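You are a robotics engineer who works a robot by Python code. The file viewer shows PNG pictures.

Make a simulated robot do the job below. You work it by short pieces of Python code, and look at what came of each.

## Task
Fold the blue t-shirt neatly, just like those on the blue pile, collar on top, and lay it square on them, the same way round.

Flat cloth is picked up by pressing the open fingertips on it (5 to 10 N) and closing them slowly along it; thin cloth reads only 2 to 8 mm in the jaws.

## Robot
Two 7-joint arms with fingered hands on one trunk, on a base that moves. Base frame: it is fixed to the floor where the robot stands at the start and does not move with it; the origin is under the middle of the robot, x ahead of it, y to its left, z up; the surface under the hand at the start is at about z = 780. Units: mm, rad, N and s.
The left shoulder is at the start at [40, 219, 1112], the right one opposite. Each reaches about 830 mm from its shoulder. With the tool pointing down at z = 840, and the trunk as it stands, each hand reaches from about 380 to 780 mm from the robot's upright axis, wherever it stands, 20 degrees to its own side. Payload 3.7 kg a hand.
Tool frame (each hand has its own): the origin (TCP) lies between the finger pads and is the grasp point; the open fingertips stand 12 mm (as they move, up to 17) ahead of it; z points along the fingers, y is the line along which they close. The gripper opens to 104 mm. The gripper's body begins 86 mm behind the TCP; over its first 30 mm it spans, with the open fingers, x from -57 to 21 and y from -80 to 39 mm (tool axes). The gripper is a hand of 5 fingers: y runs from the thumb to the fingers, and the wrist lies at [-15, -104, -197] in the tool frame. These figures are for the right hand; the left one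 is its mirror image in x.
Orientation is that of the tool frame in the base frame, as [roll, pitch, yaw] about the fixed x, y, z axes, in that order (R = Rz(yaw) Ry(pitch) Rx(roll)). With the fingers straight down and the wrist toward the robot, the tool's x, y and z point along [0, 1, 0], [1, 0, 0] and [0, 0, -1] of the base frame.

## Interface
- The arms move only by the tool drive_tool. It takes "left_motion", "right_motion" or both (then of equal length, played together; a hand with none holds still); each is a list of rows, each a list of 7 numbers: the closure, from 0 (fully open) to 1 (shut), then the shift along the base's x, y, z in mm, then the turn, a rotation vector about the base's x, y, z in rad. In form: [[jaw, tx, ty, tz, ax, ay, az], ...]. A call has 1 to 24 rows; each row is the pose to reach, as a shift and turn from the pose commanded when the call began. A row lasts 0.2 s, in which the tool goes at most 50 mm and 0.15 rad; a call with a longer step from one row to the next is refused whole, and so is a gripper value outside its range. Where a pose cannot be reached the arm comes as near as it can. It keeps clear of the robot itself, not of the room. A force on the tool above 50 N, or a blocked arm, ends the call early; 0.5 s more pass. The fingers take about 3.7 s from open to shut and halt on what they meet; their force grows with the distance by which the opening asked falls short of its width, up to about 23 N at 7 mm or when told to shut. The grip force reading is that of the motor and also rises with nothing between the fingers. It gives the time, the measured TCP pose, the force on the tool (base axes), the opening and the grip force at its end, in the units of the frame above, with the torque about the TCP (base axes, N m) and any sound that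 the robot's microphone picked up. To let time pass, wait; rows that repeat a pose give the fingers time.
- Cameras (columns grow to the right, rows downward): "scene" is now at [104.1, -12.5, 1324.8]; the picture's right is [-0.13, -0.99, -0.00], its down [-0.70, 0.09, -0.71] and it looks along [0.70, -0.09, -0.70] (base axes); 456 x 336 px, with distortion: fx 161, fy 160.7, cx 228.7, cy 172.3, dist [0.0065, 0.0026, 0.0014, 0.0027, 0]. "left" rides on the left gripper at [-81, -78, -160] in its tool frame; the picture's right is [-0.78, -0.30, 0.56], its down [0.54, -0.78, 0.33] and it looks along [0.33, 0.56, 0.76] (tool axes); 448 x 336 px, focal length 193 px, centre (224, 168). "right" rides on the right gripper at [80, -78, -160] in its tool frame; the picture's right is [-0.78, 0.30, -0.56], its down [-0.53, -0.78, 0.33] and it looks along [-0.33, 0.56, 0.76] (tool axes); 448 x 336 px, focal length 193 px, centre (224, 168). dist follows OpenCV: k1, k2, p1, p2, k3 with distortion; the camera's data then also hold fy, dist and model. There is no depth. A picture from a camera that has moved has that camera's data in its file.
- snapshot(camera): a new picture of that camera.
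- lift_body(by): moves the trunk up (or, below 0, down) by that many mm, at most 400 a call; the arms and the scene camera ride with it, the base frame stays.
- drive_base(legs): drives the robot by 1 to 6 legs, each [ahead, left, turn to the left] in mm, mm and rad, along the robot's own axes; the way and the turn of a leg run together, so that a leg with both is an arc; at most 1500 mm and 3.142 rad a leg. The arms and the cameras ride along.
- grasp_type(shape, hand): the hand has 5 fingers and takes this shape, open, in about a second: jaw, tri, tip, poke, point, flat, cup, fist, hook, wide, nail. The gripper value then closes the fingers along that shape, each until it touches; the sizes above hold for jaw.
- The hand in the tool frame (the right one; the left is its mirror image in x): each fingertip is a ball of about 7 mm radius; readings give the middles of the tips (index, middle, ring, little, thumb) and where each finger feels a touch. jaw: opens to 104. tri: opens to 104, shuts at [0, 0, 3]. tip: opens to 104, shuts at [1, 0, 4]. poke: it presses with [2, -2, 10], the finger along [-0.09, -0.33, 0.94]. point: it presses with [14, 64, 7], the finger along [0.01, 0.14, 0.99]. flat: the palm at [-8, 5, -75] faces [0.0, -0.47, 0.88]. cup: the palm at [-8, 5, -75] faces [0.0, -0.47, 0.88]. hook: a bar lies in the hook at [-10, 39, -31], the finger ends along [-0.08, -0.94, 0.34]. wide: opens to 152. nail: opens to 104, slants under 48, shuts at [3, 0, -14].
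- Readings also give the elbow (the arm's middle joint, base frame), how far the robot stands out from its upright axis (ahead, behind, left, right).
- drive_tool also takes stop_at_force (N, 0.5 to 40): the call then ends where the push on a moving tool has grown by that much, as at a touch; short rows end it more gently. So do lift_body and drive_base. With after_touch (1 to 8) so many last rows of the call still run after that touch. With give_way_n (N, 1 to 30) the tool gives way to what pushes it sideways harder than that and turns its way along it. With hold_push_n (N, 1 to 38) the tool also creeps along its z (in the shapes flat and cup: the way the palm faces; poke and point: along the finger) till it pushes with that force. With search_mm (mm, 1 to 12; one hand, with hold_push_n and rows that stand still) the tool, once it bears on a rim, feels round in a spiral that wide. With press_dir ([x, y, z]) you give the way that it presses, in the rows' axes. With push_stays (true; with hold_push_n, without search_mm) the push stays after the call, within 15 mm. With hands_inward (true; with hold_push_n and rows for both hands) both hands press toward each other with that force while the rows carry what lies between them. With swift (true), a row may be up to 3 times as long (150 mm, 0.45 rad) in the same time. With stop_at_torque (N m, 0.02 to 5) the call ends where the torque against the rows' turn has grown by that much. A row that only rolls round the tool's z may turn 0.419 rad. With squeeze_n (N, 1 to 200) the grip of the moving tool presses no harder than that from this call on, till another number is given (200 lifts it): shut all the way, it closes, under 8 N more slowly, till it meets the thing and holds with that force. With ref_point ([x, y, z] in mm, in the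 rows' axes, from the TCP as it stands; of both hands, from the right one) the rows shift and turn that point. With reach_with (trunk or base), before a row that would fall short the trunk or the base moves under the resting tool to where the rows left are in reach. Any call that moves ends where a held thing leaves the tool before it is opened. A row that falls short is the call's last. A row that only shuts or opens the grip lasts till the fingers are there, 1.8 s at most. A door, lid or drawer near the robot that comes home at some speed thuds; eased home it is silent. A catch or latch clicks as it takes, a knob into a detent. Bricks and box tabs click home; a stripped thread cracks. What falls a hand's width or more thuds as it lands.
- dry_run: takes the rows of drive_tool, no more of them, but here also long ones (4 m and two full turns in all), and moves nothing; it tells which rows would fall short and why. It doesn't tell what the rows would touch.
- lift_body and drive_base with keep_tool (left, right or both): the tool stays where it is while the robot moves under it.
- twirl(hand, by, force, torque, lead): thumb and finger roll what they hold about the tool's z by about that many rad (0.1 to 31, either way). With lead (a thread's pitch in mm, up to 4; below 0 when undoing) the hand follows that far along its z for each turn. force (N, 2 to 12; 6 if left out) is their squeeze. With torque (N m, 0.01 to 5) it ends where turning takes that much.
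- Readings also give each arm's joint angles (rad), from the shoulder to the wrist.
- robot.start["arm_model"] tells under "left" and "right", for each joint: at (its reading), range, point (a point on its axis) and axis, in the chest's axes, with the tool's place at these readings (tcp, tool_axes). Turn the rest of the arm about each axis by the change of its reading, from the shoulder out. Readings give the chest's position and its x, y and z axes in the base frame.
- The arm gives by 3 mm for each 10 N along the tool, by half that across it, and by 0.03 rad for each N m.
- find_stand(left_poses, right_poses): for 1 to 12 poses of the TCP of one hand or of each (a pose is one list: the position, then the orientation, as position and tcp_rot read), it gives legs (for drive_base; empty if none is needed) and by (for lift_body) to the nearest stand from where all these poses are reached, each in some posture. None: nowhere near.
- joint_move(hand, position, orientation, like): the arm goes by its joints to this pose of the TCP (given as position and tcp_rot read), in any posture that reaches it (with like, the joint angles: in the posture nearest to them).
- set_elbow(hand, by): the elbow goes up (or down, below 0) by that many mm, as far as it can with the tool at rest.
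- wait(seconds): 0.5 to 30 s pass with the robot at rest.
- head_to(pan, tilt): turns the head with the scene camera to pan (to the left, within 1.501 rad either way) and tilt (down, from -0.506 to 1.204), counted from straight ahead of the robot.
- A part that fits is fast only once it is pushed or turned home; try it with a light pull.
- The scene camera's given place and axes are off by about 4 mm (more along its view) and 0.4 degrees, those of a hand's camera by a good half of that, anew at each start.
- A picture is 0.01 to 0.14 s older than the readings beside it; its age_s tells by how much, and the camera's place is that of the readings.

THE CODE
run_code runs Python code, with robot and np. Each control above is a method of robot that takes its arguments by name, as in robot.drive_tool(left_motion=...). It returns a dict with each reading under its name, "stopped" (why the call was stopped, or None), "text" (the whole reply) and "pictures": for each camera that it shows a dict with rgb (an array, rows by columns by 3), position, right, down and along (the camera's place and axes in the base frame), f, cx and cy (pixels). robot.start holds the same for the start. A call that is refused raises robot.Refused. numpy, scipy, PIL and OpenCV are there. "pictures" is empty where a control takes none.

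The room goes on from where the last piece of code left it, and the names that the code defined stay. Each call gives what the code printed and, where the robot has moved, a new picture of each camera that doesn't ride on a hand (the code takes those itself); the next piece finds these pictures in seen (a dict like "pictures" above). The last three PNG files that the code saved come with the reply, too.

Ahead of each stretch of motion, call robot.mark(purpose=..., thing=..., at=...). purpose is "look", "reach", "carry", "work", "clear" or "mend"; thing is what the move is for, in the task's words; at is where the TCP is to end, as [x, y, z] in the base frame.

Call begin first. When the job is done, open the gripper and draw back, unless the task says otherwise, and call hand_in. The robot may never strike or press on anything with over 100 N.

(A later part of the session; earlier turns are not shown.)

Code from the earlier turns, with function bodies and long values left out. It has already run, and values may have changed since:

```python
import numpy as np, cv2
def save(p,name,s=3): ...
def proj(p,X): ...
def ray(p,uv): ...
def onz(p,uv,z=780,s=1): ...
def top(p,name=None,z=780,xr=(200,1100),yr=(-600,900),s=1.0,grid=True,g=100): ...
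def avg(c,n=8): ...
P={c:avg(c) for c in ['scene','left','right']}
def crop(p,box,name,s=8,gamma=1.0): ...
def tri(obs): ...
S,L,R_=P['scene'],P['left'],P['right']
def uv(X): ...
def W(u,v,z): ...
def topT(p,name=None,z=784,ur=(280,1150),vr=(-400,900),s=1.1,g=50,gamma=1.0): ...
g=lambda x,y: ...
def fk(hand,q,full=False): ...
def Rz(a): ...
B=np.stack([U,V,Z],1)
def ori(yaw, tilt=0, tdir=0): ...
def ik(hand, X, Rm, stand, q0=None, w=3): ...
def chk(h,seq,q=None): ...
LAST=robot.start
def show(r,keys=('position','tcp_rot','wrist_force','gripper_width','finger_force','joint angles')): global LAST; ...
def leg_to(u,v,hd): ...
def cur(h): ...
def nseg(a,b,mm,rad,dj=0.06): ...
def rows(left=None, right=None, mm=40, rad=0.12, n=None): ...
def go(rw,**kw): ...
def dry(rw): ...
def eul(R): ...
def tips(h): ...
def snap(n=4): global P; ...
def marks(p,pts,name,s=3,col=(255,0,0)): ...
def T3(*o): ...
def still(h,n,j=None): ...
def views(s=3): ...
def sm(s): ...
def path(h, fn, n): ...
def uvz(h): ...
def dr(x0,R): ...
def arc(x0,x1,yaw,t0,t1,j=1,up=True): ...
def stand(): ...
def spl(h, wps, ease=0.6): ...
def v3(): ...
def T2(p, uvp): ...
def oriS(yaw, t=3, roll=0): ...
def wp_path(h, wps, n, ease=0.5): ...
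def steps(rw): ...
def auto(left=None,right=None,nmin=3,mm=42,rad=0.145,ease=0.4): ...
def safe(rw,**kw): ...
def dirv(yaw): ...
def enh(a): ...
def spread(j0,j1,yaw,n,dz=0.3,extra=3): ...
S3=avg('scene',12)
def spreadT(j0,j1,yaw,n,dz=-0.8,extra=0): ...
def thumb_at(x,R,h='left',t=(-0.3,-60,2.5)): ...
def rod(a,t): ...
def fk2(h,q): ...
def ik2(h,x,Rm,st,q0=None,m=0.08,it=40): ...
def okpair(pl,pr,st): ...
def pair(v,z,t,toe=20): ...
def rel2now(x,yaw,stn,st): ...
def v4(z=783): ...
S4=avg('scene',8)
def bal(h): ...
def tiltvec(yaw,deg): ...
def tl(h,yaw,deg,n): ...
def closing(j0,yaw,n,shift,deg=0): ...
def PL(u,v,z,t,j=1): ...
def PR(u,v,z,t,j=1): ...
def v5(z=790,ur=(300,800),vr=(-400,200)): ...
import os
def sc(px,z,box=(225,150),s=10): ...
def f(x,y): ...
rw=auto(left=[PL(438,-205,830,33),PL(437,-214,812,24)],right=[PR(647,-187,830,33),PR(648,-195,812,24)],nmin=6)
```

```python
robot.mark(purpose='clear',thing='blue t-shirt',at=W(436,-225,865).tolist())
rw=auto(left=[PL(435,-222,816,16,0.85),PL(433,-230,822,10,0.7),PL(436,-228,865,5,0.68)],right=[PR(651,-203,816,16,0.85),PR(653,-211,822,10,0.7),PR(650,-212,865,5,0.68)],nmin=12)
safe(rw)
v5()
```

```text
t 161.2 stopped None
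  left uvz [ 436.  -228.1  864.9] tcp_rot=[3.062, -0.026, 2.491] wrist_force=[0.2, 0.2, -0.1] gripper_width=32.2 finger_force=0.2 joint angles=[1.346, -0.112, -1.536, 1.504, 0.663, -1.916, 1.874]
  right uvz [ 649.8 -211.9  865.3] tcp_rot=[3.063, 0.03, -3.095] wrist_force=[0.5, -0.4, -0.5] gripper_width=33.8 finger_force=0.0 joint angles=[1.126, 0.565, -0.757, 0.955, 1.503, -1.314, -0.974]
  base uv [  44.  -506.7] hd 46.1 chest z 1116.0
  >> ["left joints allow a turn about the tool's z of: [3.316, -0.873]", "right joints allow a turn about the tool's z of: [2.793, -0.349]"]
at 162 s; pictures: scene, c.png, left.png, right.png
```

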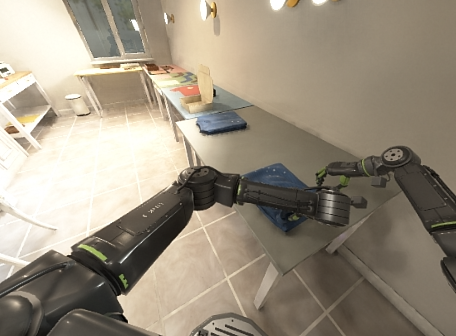

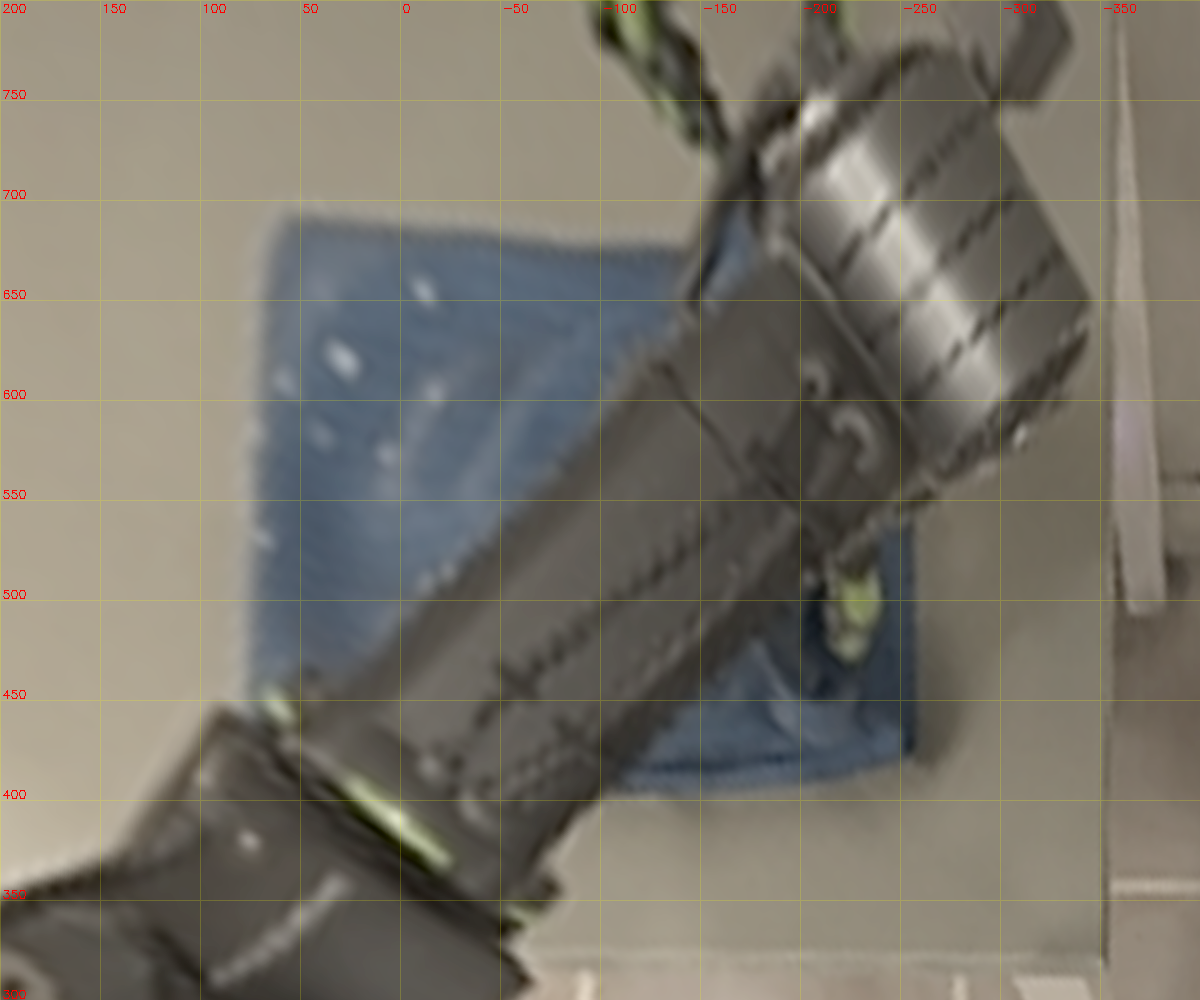

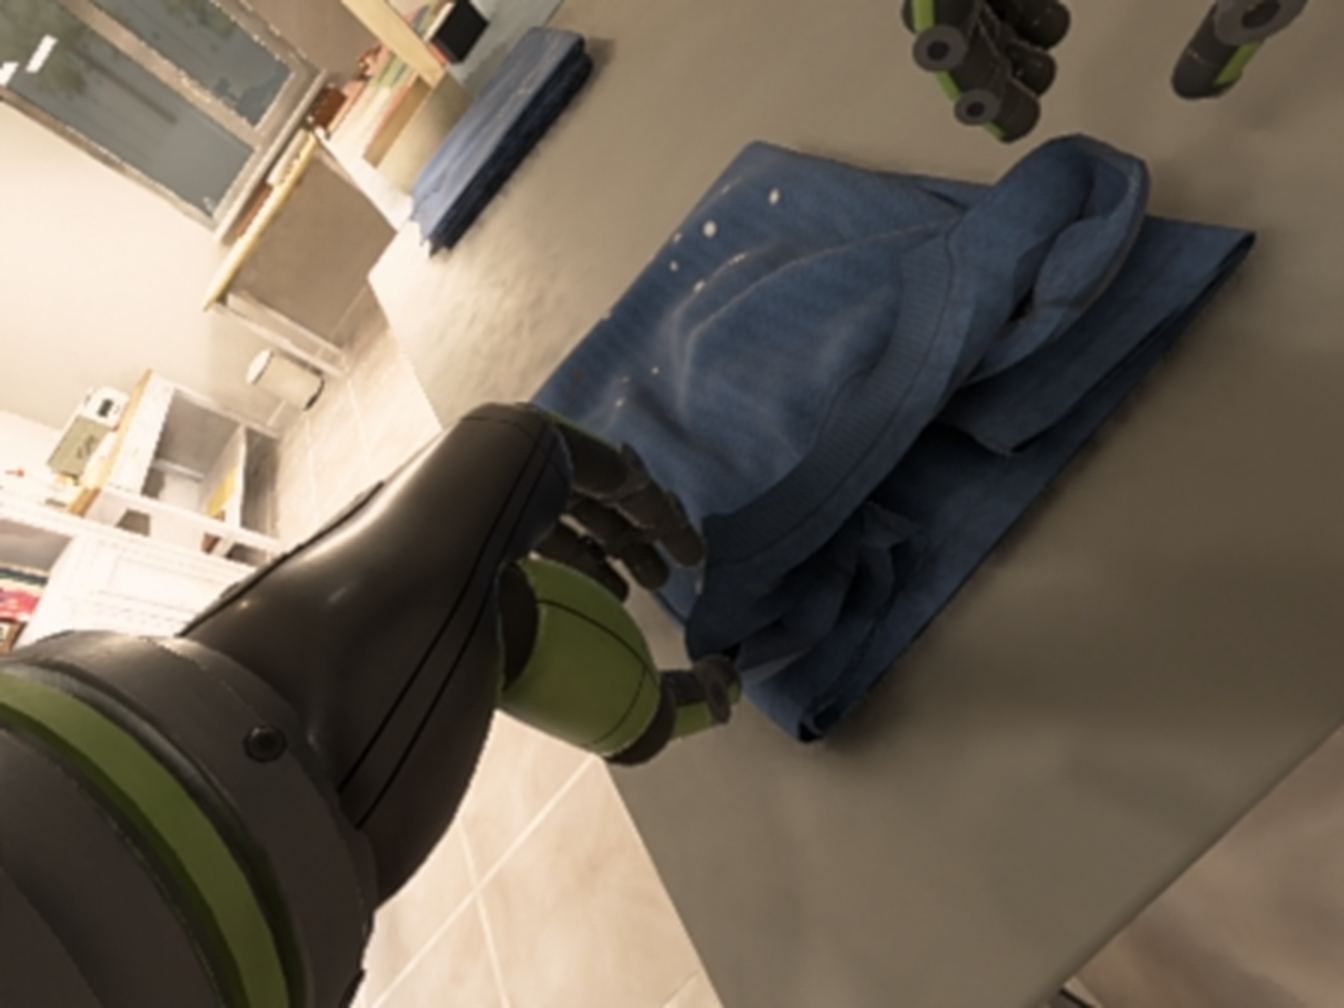

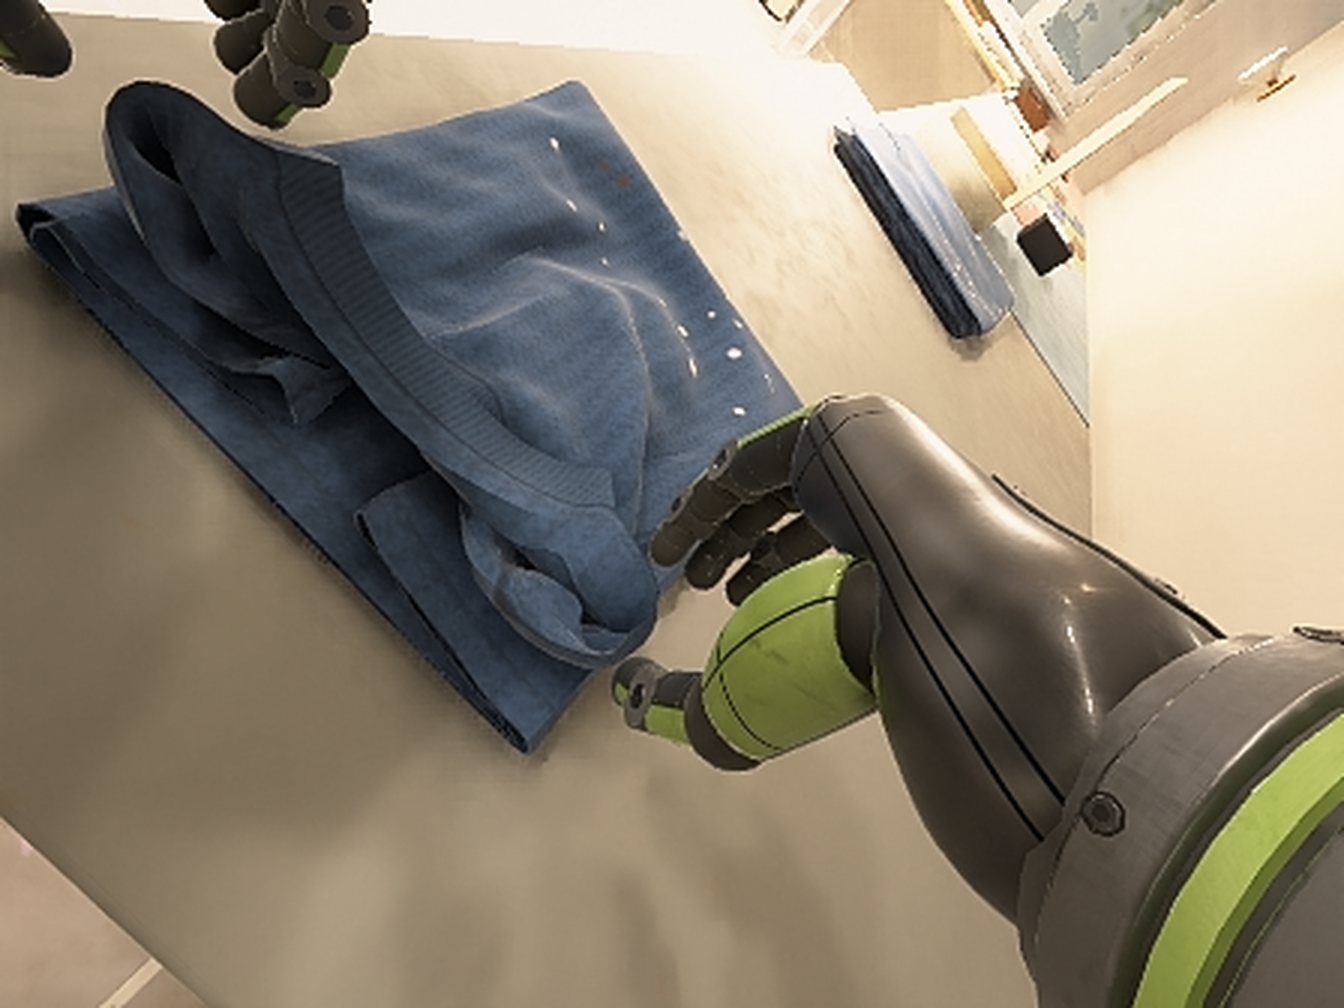

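```python
Lp,Rp=P['left'],P['right']
print('near tip',T3((Lp,(703,518)),(Rp,(337,167))))
print('far tip',T3((Lp,(903,248)),(Rp,(608,467))))
print('far seam',T3((Lp,(948,235)),(Rp,(612,507))))
print('fold far corner',T3((Lp,(755,142)),(Rp,(830,455))))
print('hem near',T3((Lp,(808,740)),(Rp,(18,210))))
print('hem far',T3((Lp,(1255,234)),(Rp,(527,750))))
print('far flap hem corner',T3((Lp,(1005,452)),(Rp,(360,513))))
print('spot',T3((Lp,(710,229)),(Rp,(733,352))),T3((Lp,(774,196)),(Rp,(739,411))))
print('near shoulder top',T3((Lp,(700,655)),(Rp,(135,85))))
print('far shoulder top',T3((Lp,(1110,145)),(Rp,(640,640))))
crop(Lp,(170,30,430,260),'d.png',s=5,gamma=0.55);crop(Rp,(0,10,280,260),'e.png',s=5,gamma=0.6)
```

```text
near tip (array([ 459.2, -180.7,  839.7]), [array([-2.6, -2. ]), array([-3. ,  2.4])])
far tip (array([ 602.7, -156.6,  823.7]), [array([-2.1, -1.5]), array([-1.9,  1.7])])
far seam (array([ 617.2, -165.4,  817.7]), [array([-2.7, -1.8]), array([-2.4,  2.1])])
fold far corner (array([737.5, 193.2, 709.7]), [array([-0.9, -0.9]), array([-1. ,  0.7])])
hem near (array([ 419.7, -254.2,  791.3]), [array([-2.8, -2.5]), array([-4.6,  2. ])])
hem far (array([ 670. , -245.5,  776.5]), [array([-3.4, -1. ]), array([-1.9,  2.3])])
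far flap hem corner (array([ 556.2, -233.3,  782.8]), [array([-2.3, -1.2]), array([-2.1,  1.7])])
spot (array([596.5,  16.5, 800.2]), [array([-1.7, -1.6]), array([-1.8,  1.5])]) (array([627.7, -22.3, 802.1]), [array([-1.7, -1.6]), array([-1.8,  1.4])])
near shoulder top (array([ 420.8, -219.9,  836.2]), [array([-3.2, -2.7]), array([-4.6,  2.7])])
far shoulder top (array([ 664.8, -199.5,  818.6]), [array([-3.3, -1.6]), array([-2.3,  2.4])])
at 162 s; pictures: d.png, e.png
```

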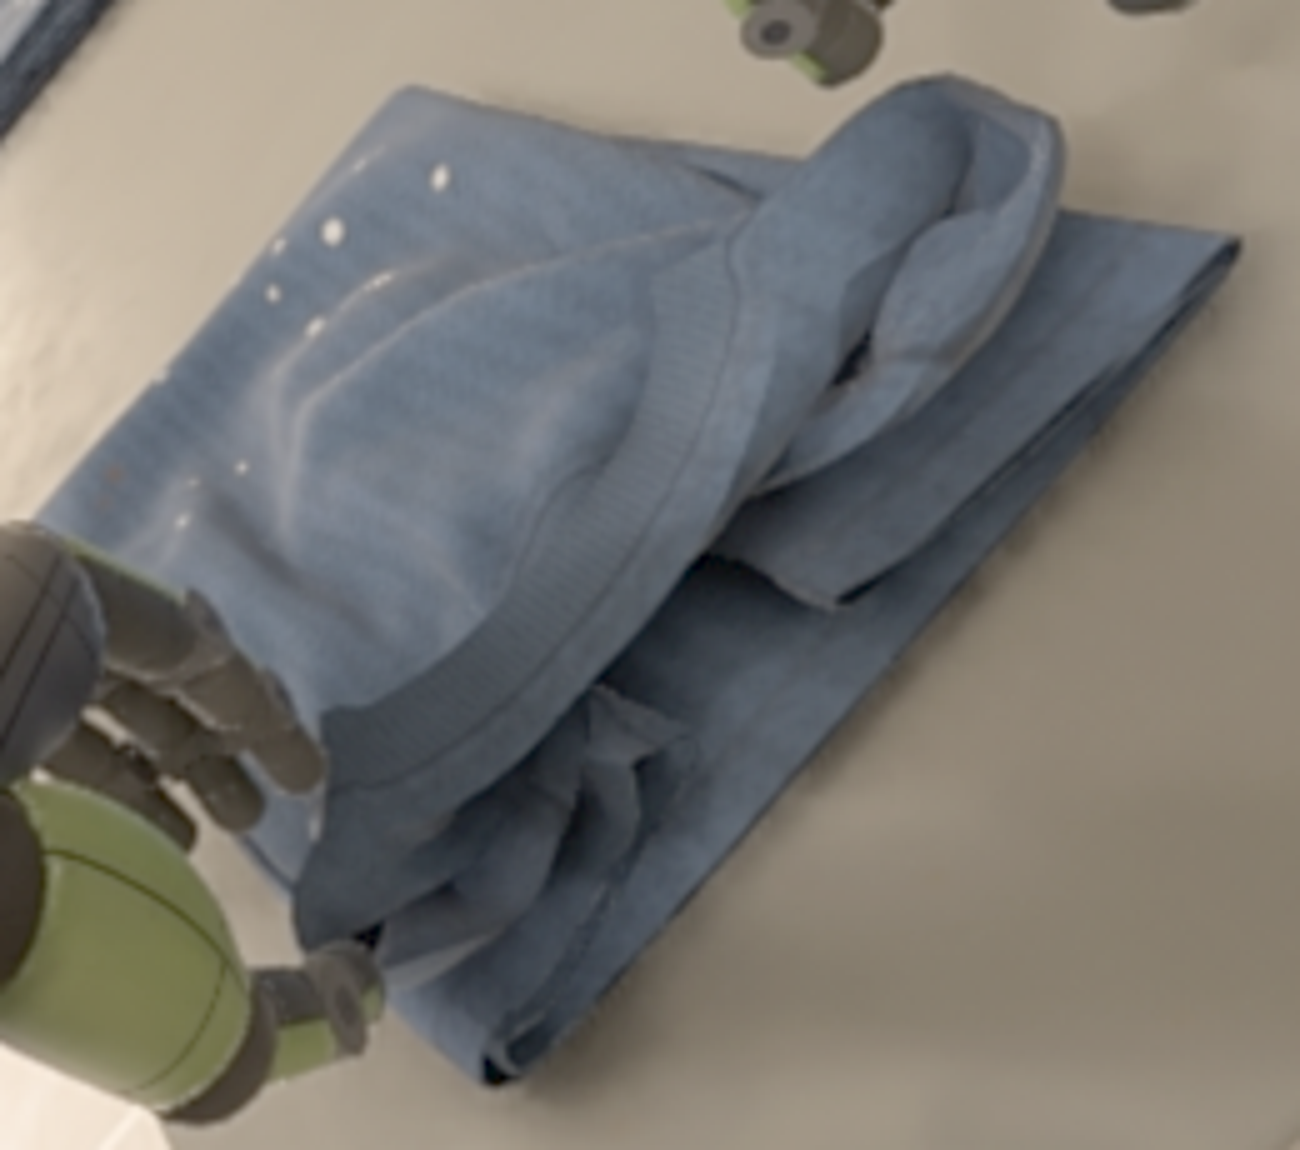

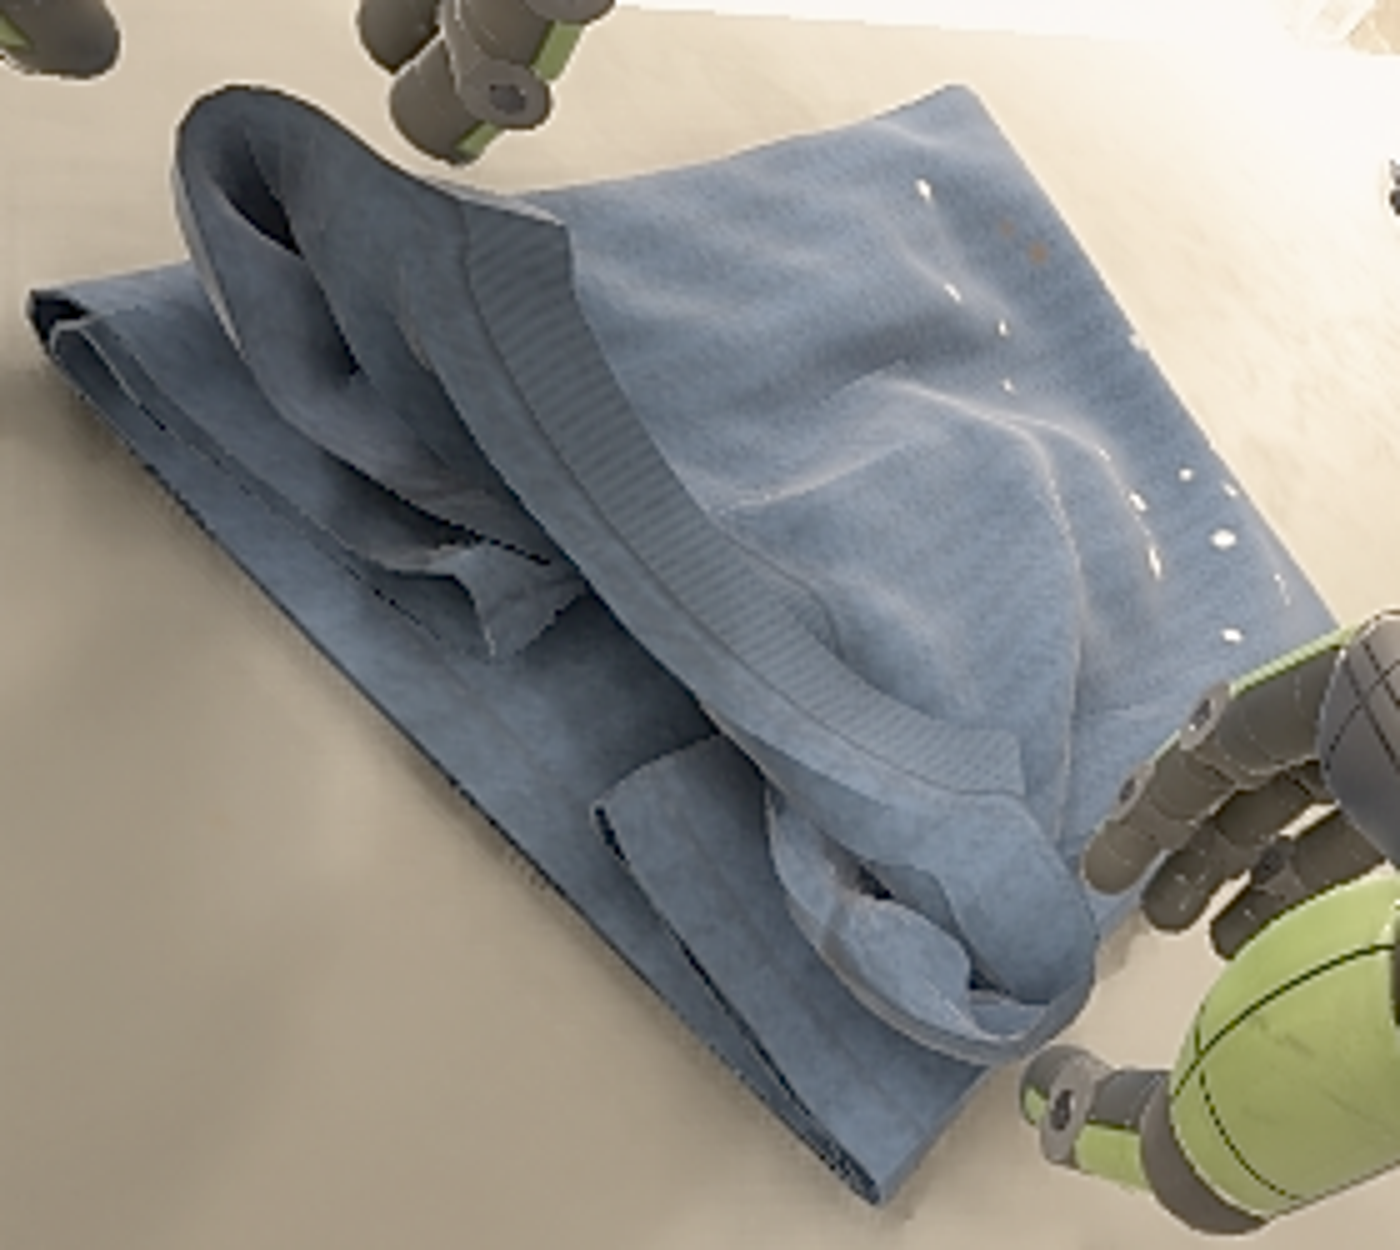

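```python
print(LAST['left_fingertips'],LAST['right_fingertips'])
for h,yaw,ro in (('left',72,6),('left',72,-6),('right',108,6),('right',108,-6)):
    Rm=oriS(yaw,-2,ro); c=np.array([-81 if h=='left' else 80,-78,-160]); print(h,ro,(B.T@Rm@c).round(0))
```

```text
[[-6.6, 23.7, 4.3], [11.4, 23.7, 4.1], [28.2, 24.2, 0.0], [42.1, 25.5, -12.6], [0.3, -23.8, 2.9]] [[6.3, 22.7, 4.3], [-10.6, 22.8, 4.2], [-27.1, 24.4, 0.5], [-42.7, 25.8, -12.4], [0.3, -24.0, 2.4]]
left 6 [ 70. -99. 153.]
left -6 [ 38. -88. 170.]
right 6 [-37. -88. 170.]
right -6 [-69. -99. 153.]
at 162 s; pictures: none, as the robot has not moved
```

```python
RL=oriS(73,-2,-6);RR=oriS(107,-2,6)
robot.mark(purpose='reach',thing='blue t-shirt collar',at=W(470,-128,810).tolist())
rw=auto(left=[(0.8,(452,-165,868),RL),(0.92,(468,-126,848),RL),(0.92,(470,-124,812),RL)],right=[(0.8,(632,-150,864),RR),(0.92,(614,-108,845),RR),(0.92,(612,-106,812),RR)],nmin=9)
safe(rw)
v4(798)
```

```text
right hand would fall short: row 4, 5, 6, 7, 8, 9 (row 4: the arm is stretched; short by 10.0 mm and 0.0 rad; no clear posture reaches the last pose from here; it does with the base 100.0 mm ahead and 0.0 to the left; it does with the tool turned by [0.367, -0.367, -0.035] rad about the base axes; with reach_with the robot looks for a place from which the rows are in reach)
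left fingertips at the last pose, as now bent (base frame): [[431.0, -242.0, 808.0], [418.0, -231.0, 806.0], [403.0, -222.0, 808.0], [392.0, -211.0, 819.0], [400.0, -277.0, 810.0]]
right fingertips at the last pose, as now bent (base frame): [[547.0, -259.0, 807.0], [564.0, -260.0, 805.0], [581.0, -259.0, 808.0], [597.0, -256.0, 818.0], [553.0, -306.0, 809.0]]
Traceback (most recent call last):
  File "code71", line 4, in <module>
    safe(rw)
    ~~~~^^^^
  File "code29", line 18, in safe
    if 'every row' not in d['text']: print(d['text']); raise RuntimeError('not in reach')
                                                       ^^^^^^^^^^^^^^^^^^^^^^^^^^^^^^^^^^
RuntimeError: not in reach
at 162 s; pictures: scene
```

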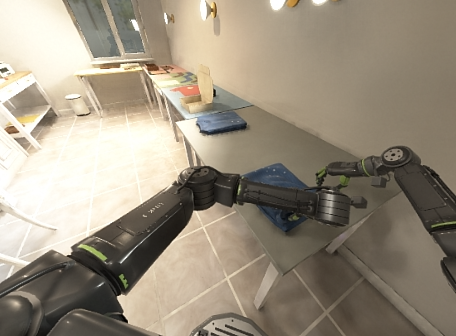

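```python
poses={'pin':(((470,-124,799),RL),((612,-106,799),RR)),
'hover':(((468,-126,848),RL),((614,-108,848),RR)),
'grasp':(((437,-222,795),ori(70)),((650,-212,795),ori(110))),
'up1':(((437,-200,900),ori(70)),((650,-190,900),ori(110))),
'up2':(((437,-170,1070),ori(70)),((650,-160,1070),ori(110)))}
for hd in (46,38,30):
  for bv in (-460,-430,-400,-370,-340):
    print(hd,bv,[k for k,(a,b) in poses.items() if okpair(a,b,(44,bv,hd,1116)) is None])
```

```text
46 -460 []
46 -430 []
46 -400 []
46 -370 ['grasp', 'up1']
46 -340 ['grasp', 'up1']
38 -460 ['pin', 'hover', 'up2']
38 -430 ['pin']
38 -400 []
38 -370 []
38 -340 []
30 -460 ['pin', 'hover', 'grasp', 'up1', 'up2']
30 -430 ['pin', 'hover', 'up2']
30 -400 ['pin', 'hover', 'up2']
30 -370 []
30 -340 []
at 162 s; pictures: none, as the robot has not moved
```

```python
robot.mark(purpose='reach',thing='blue t-shirt collar',at=W(470,-124,812).tolist())
r=robot.drive_base(legs=[leg_to(44,-428,45)]);show(r)
rw=auto(left=[(0.9,(466,-126,850),RL),(0.92,(470,-124,812),RL)],right=[(0.9,(618,-110,848),RR),(0.92,(612,-106,812),RR)],nmin=7)
safe(rw)
v4(798)
```

```text
t 163.2 stopped None
  left uvz [ 439.6 -156.8  865.5] tcp_rot=[3.061, -0.026, 2.472] wrist_force=[0.2, 0.2, -0.2] gripper_width=32.2 finger_force=0.1 joint angles=[1.344, -0.113, -1.536, 1.504, 0.663, -1.916, 1.876]
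  right uvz [ 653.9 -144.5  865.1] tcp_rot=[3.063, 0.03, -3.114] wrist_force=[0.4, -0.6, 0.1] gripper_width=33.8 finger_force=0.0 joint angles=[1.126, 0.567, -0.757, 0.956, 1.504, -1.314, -0.974]
  base uv [  42.  -424.8] hd 45.0 chest z 1116.0
t 165.7 stopped None
  left uvz [ 470.5 -122.9  811.8] tcp_rot=[-3.105, 0.101, 2.55] wrist_force=[-0.1, 0.3, -0.2] gripper_width=8.7 finger_force=0.1 joint angles=[1.328, -0.056, -1.609, 1.346, 0.731, -1.618, 1.95]
  right uvz [ 612.4 -106.2  812.1] tcp_rot=[-3.11, -0.105, 3.138] wrist_force=[0.3, -0.6, -0.1] gripper_width=7.4 finger_force=0.0 joint angles=[1.154, 0.38, -0.838, 0.745, 1.438, -1.318, -0.904]
  base uv [  42.  -424.9] hd 45.0 chest z 1115.1
  >> ["left joints allow a turn about the tool's z of: [1.396, -0.873]", "right joints allow a turn about the tool's z of: [2.269, -0.175]"]
left [array([ 479.5, -114.4,  808.8]), array([ 463.5, -108.7,  806.1]), array([ 446.4, -104.1,  808.1]), array([432.8, -96.2, 818.9]), array([ 467. , -133.7,  809.6])]
right [array([602. , -98.2, 808.2]), array([619.4, -92.1, 806.1]), array([635.7, -86.1, 808.9]), array([650.3, -81. , 819.4]), array([ 615.5, -117.3,  808.8])]
at 166 s; pictures: scene, left.png, right.png, c.png
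```

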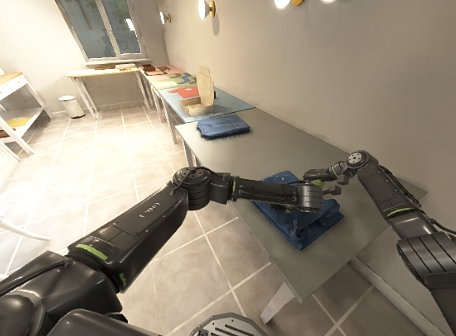

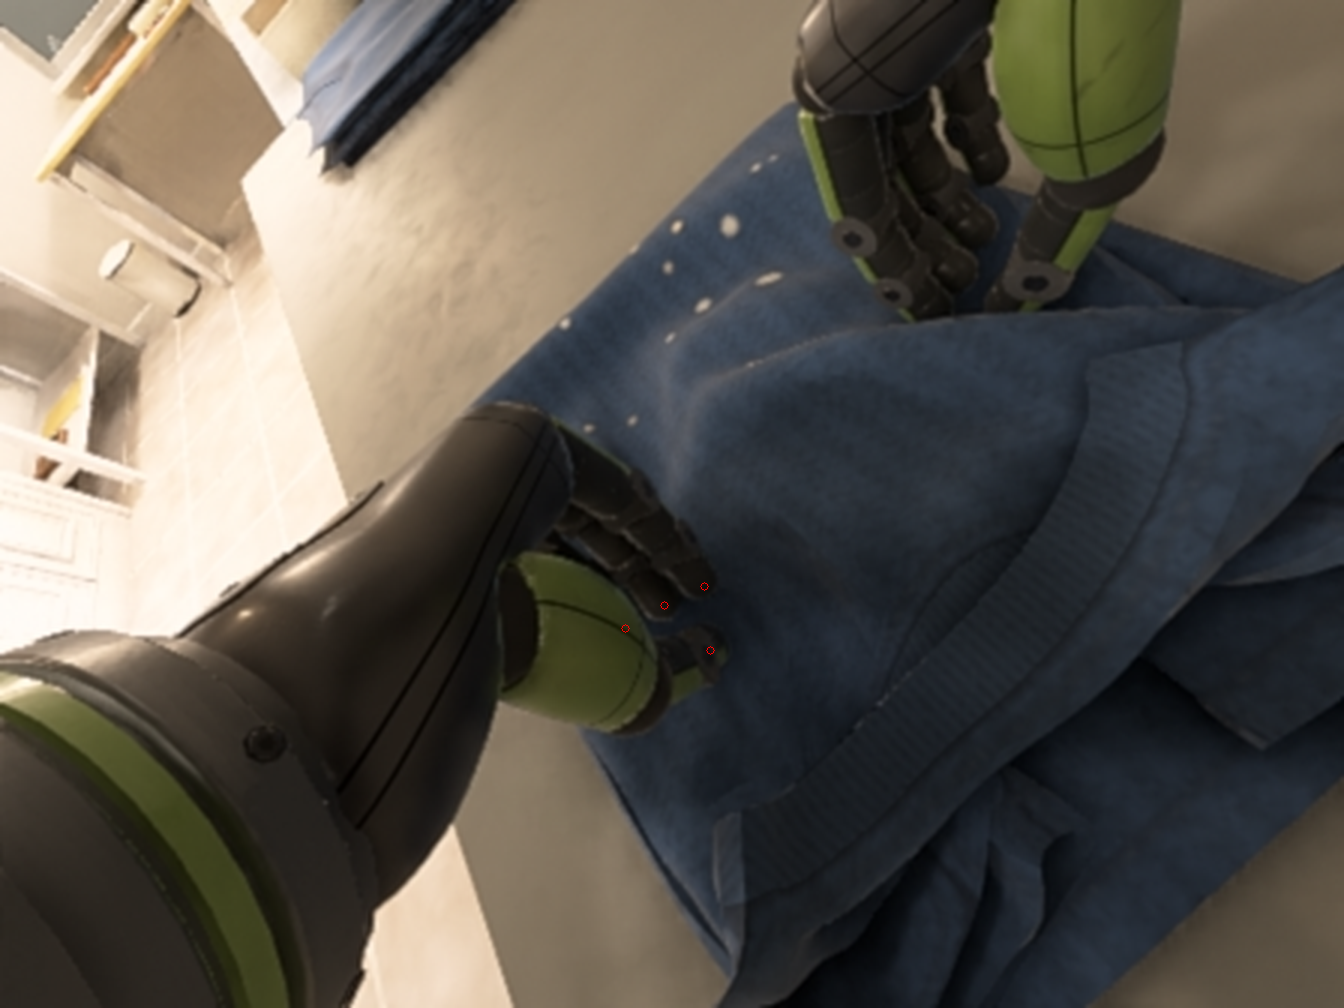

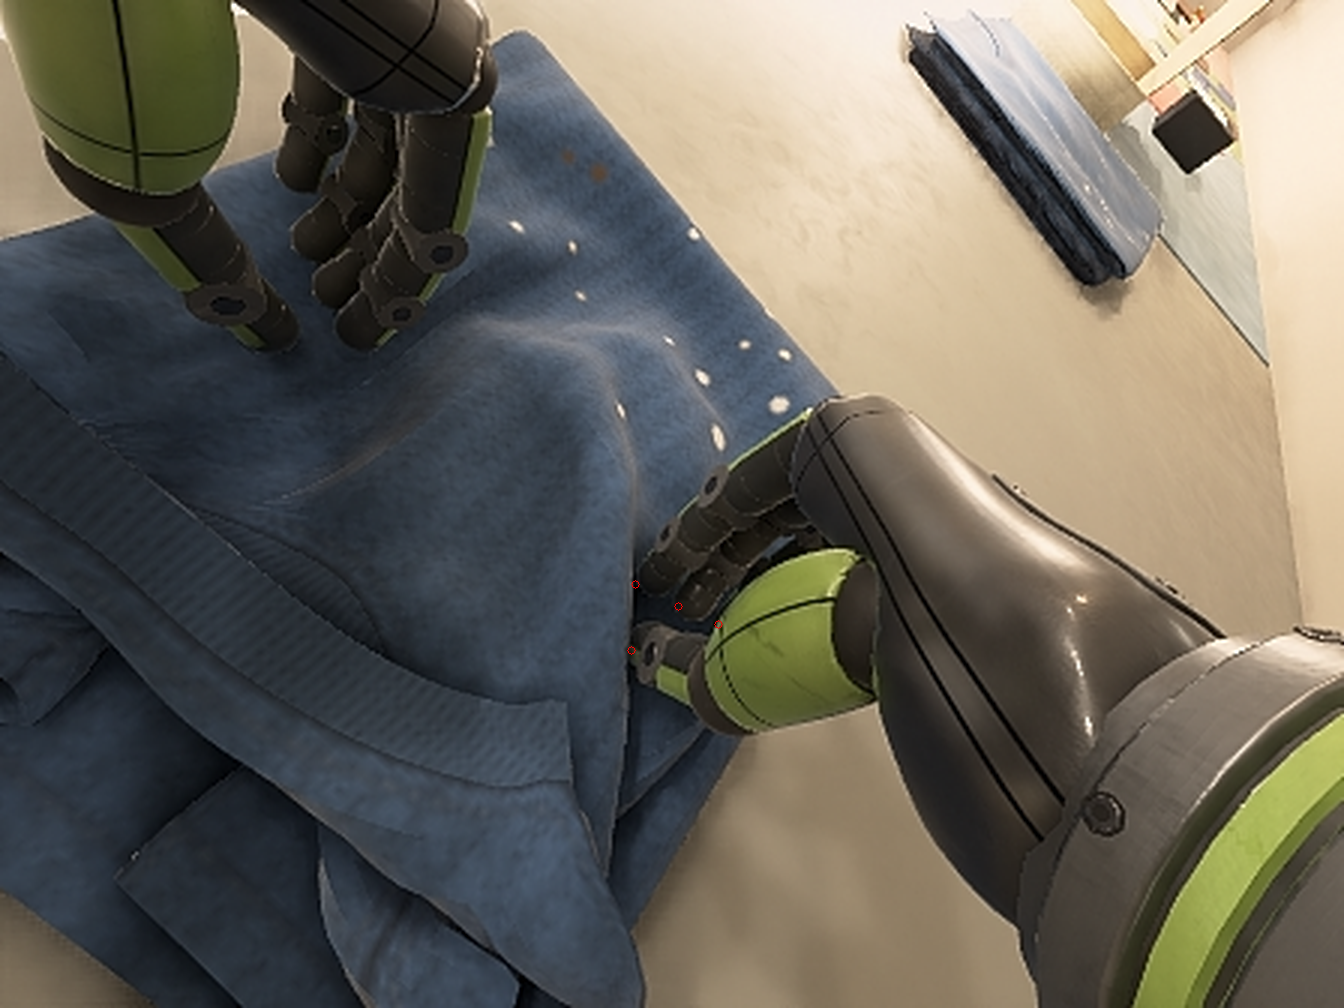

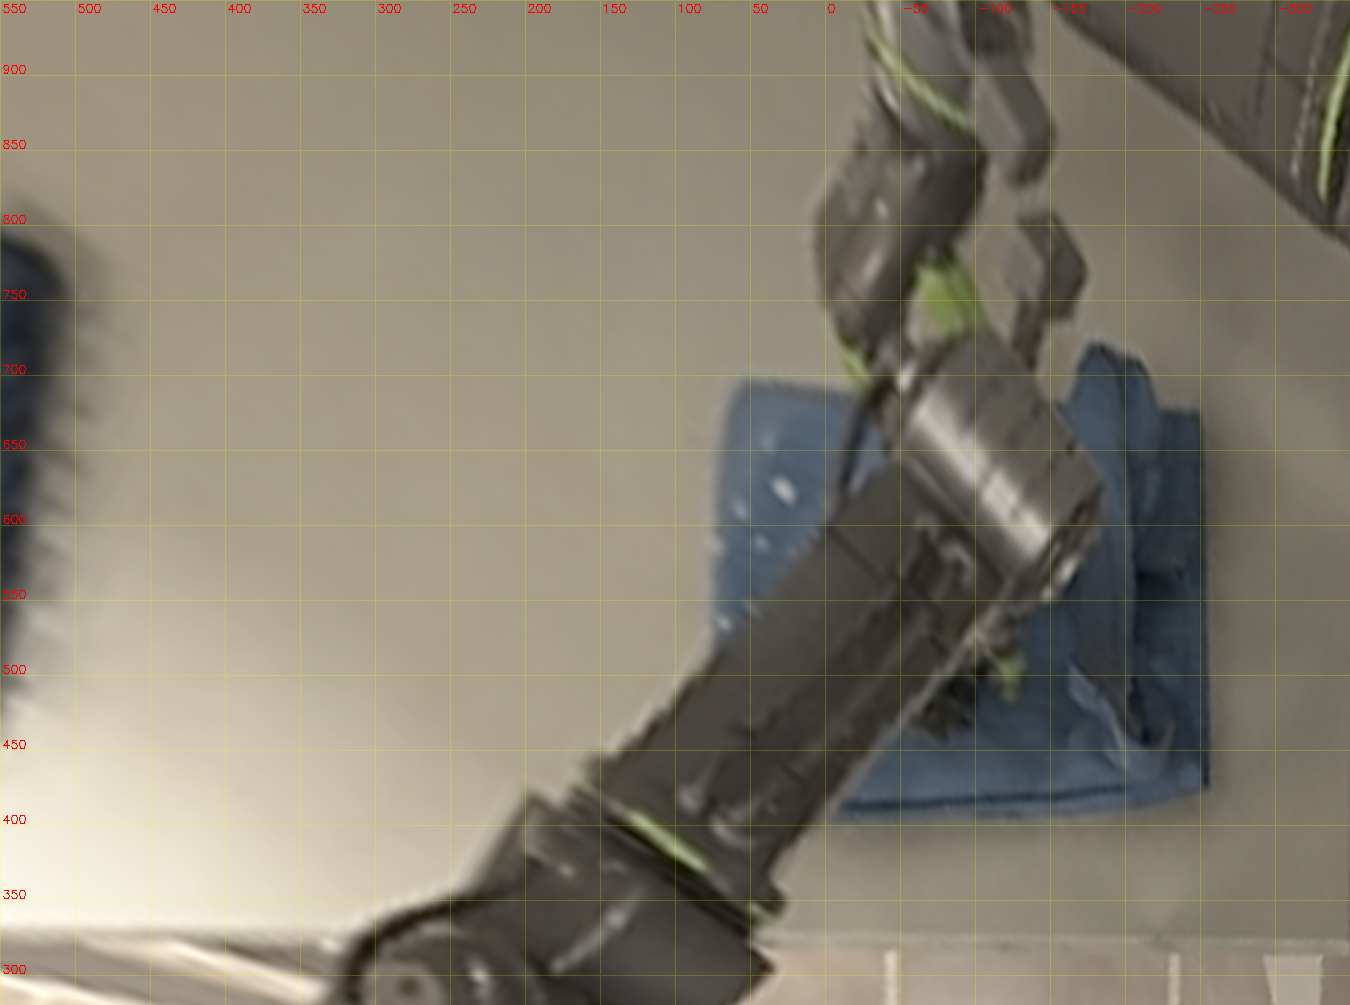

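```python
robot.mark(purpose='work',thing='blue t-shirt collar',at=W(456,-170,800).tolist())
go(dict(left_motion=still('left',7),right_motion=still('right',7)),hold_push_n=4,press_dir=[0,0,-1])
print(bal('left'),bal('right'))
print([l for l in LAST['text'].split('\n') if 'touch' in l or 'tips' in l])
```

```text
t 167.6 stopped None
  left uvz [ 470.3 -123.1  803.8] tcp_rot=[-3.107, 0.101, 2.55] wrist_force=[0.2, 0.4, 1.9] gripper_width=9.0 finger_force=0.1 joint angles=[1.314, -0.059, -1.616, 1.333, 0.719, -1.606, 1.951]
  right uvz [ 612.3 -105.5  800.7] tcp_rot=[-3.112, -0.104, 3.139] wrist_force=[0.3, -0.5, 1.3] gripper_width=7.4 finger_force=0.0 joint angles=[1.143, 0.368, -0.836, 0.716, 1.436, -1.3, -0.93]
  base uv [  42.  -424.9] hd 45.0 chest z 1115.1
  >> ["left joints allow a turn about the tool's z of: [1.396, -0.873]", "right joints allow a turn about the tool's z of: [2.269, -0.175]"]
(array([12., 17., -2.]), array([0.2, 0.4, 1.9])) (array([54., 54.,  4.]), array([ 0.3, -0.5,  1.3]))
['left_fingertips: [[-5.9, 10.8, 3.2], [11.3, 11.7, 4.2], [28.7, 11.1, 0.4], [42.8, 14.3, -12.0], [0.4, -11.3, 2.6]]', 'right_fingertips: [[7.1, 10.8, 4.3], [-11.4, 11.5, 4.5], [-28.4, 12.4, -0.2], [-42.6, 12.6, -12.2], [-0.1, -11.5, 3.7]]']
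at 168 s; pictures: scene
```

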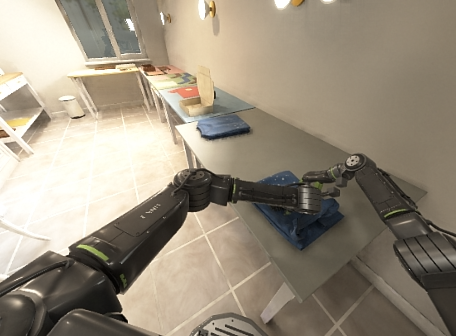

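```python
go(dict(left_motion=still('left',2)+spreadT(0.92,0,73,18,dz=0),right_motion=still('right',2)+spreadT(0.92,0,107,18,dz=0)),hold_push_n=4,press_dir=[0,0,-1])
print(bal('left'),bal('right'))
v4(795)
```

```text
t 172.2 stopped None
  left uvz [ 456.5 -169.3  797.9] tcp_rot=[-3.114, 0.101, 2.551] wrist_force=[0.8, -0.5, 3.7] gripper_width=94.8 finger_force=0.1 joint angles=[1.272, -0.112, -1.627, 1.405, 0.686, -1.696, 2.044]
  right uvz [ 626.8 -151.8  798.2] tcp_rot=[-3.113, -0.101, 3.137] wrist_force=[0.4, -1.7, 4.0] gripper_width=95.2 finger_force=0.2 joint angles=[1.068, 0.499, -0.798, 0.869, 1.457, -1.332, -0.923]
  base uv [  42.  -424.9] hd 45.0 chest z 1114.8
  >> ["left joints allow a turn about the tool's z of: [1.571, -0.698]", "right joints allow a turn about the tool's z of: [2.618, -0.349]"]
(array([32., 76., -5.]), array([ 0.8, -0.5,  3.7])) (array([ 5., 72., -2.]), array([ 0.4, -1.7,  4. ]))
left [array([ 479.7, -116. ,  793.8]), array([ 464.9, -104.4,  791.8]), array([ 449.3, -101.5,  793.3]), array([ 429.8, -101.6,  810.7]), array([ 438.2, -230. ,  799.6])]
right [array([604.6, -99.3, 794. ]), array([617.9, -88.4, 791.5]), array([634.8, -85.7, 793.6]), array([652.4, -87.2, 810.4]), array([ 644.7, -209.4,  798.5])]
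at 173 s; pictures: scene, left.png, right.png, c.png
```

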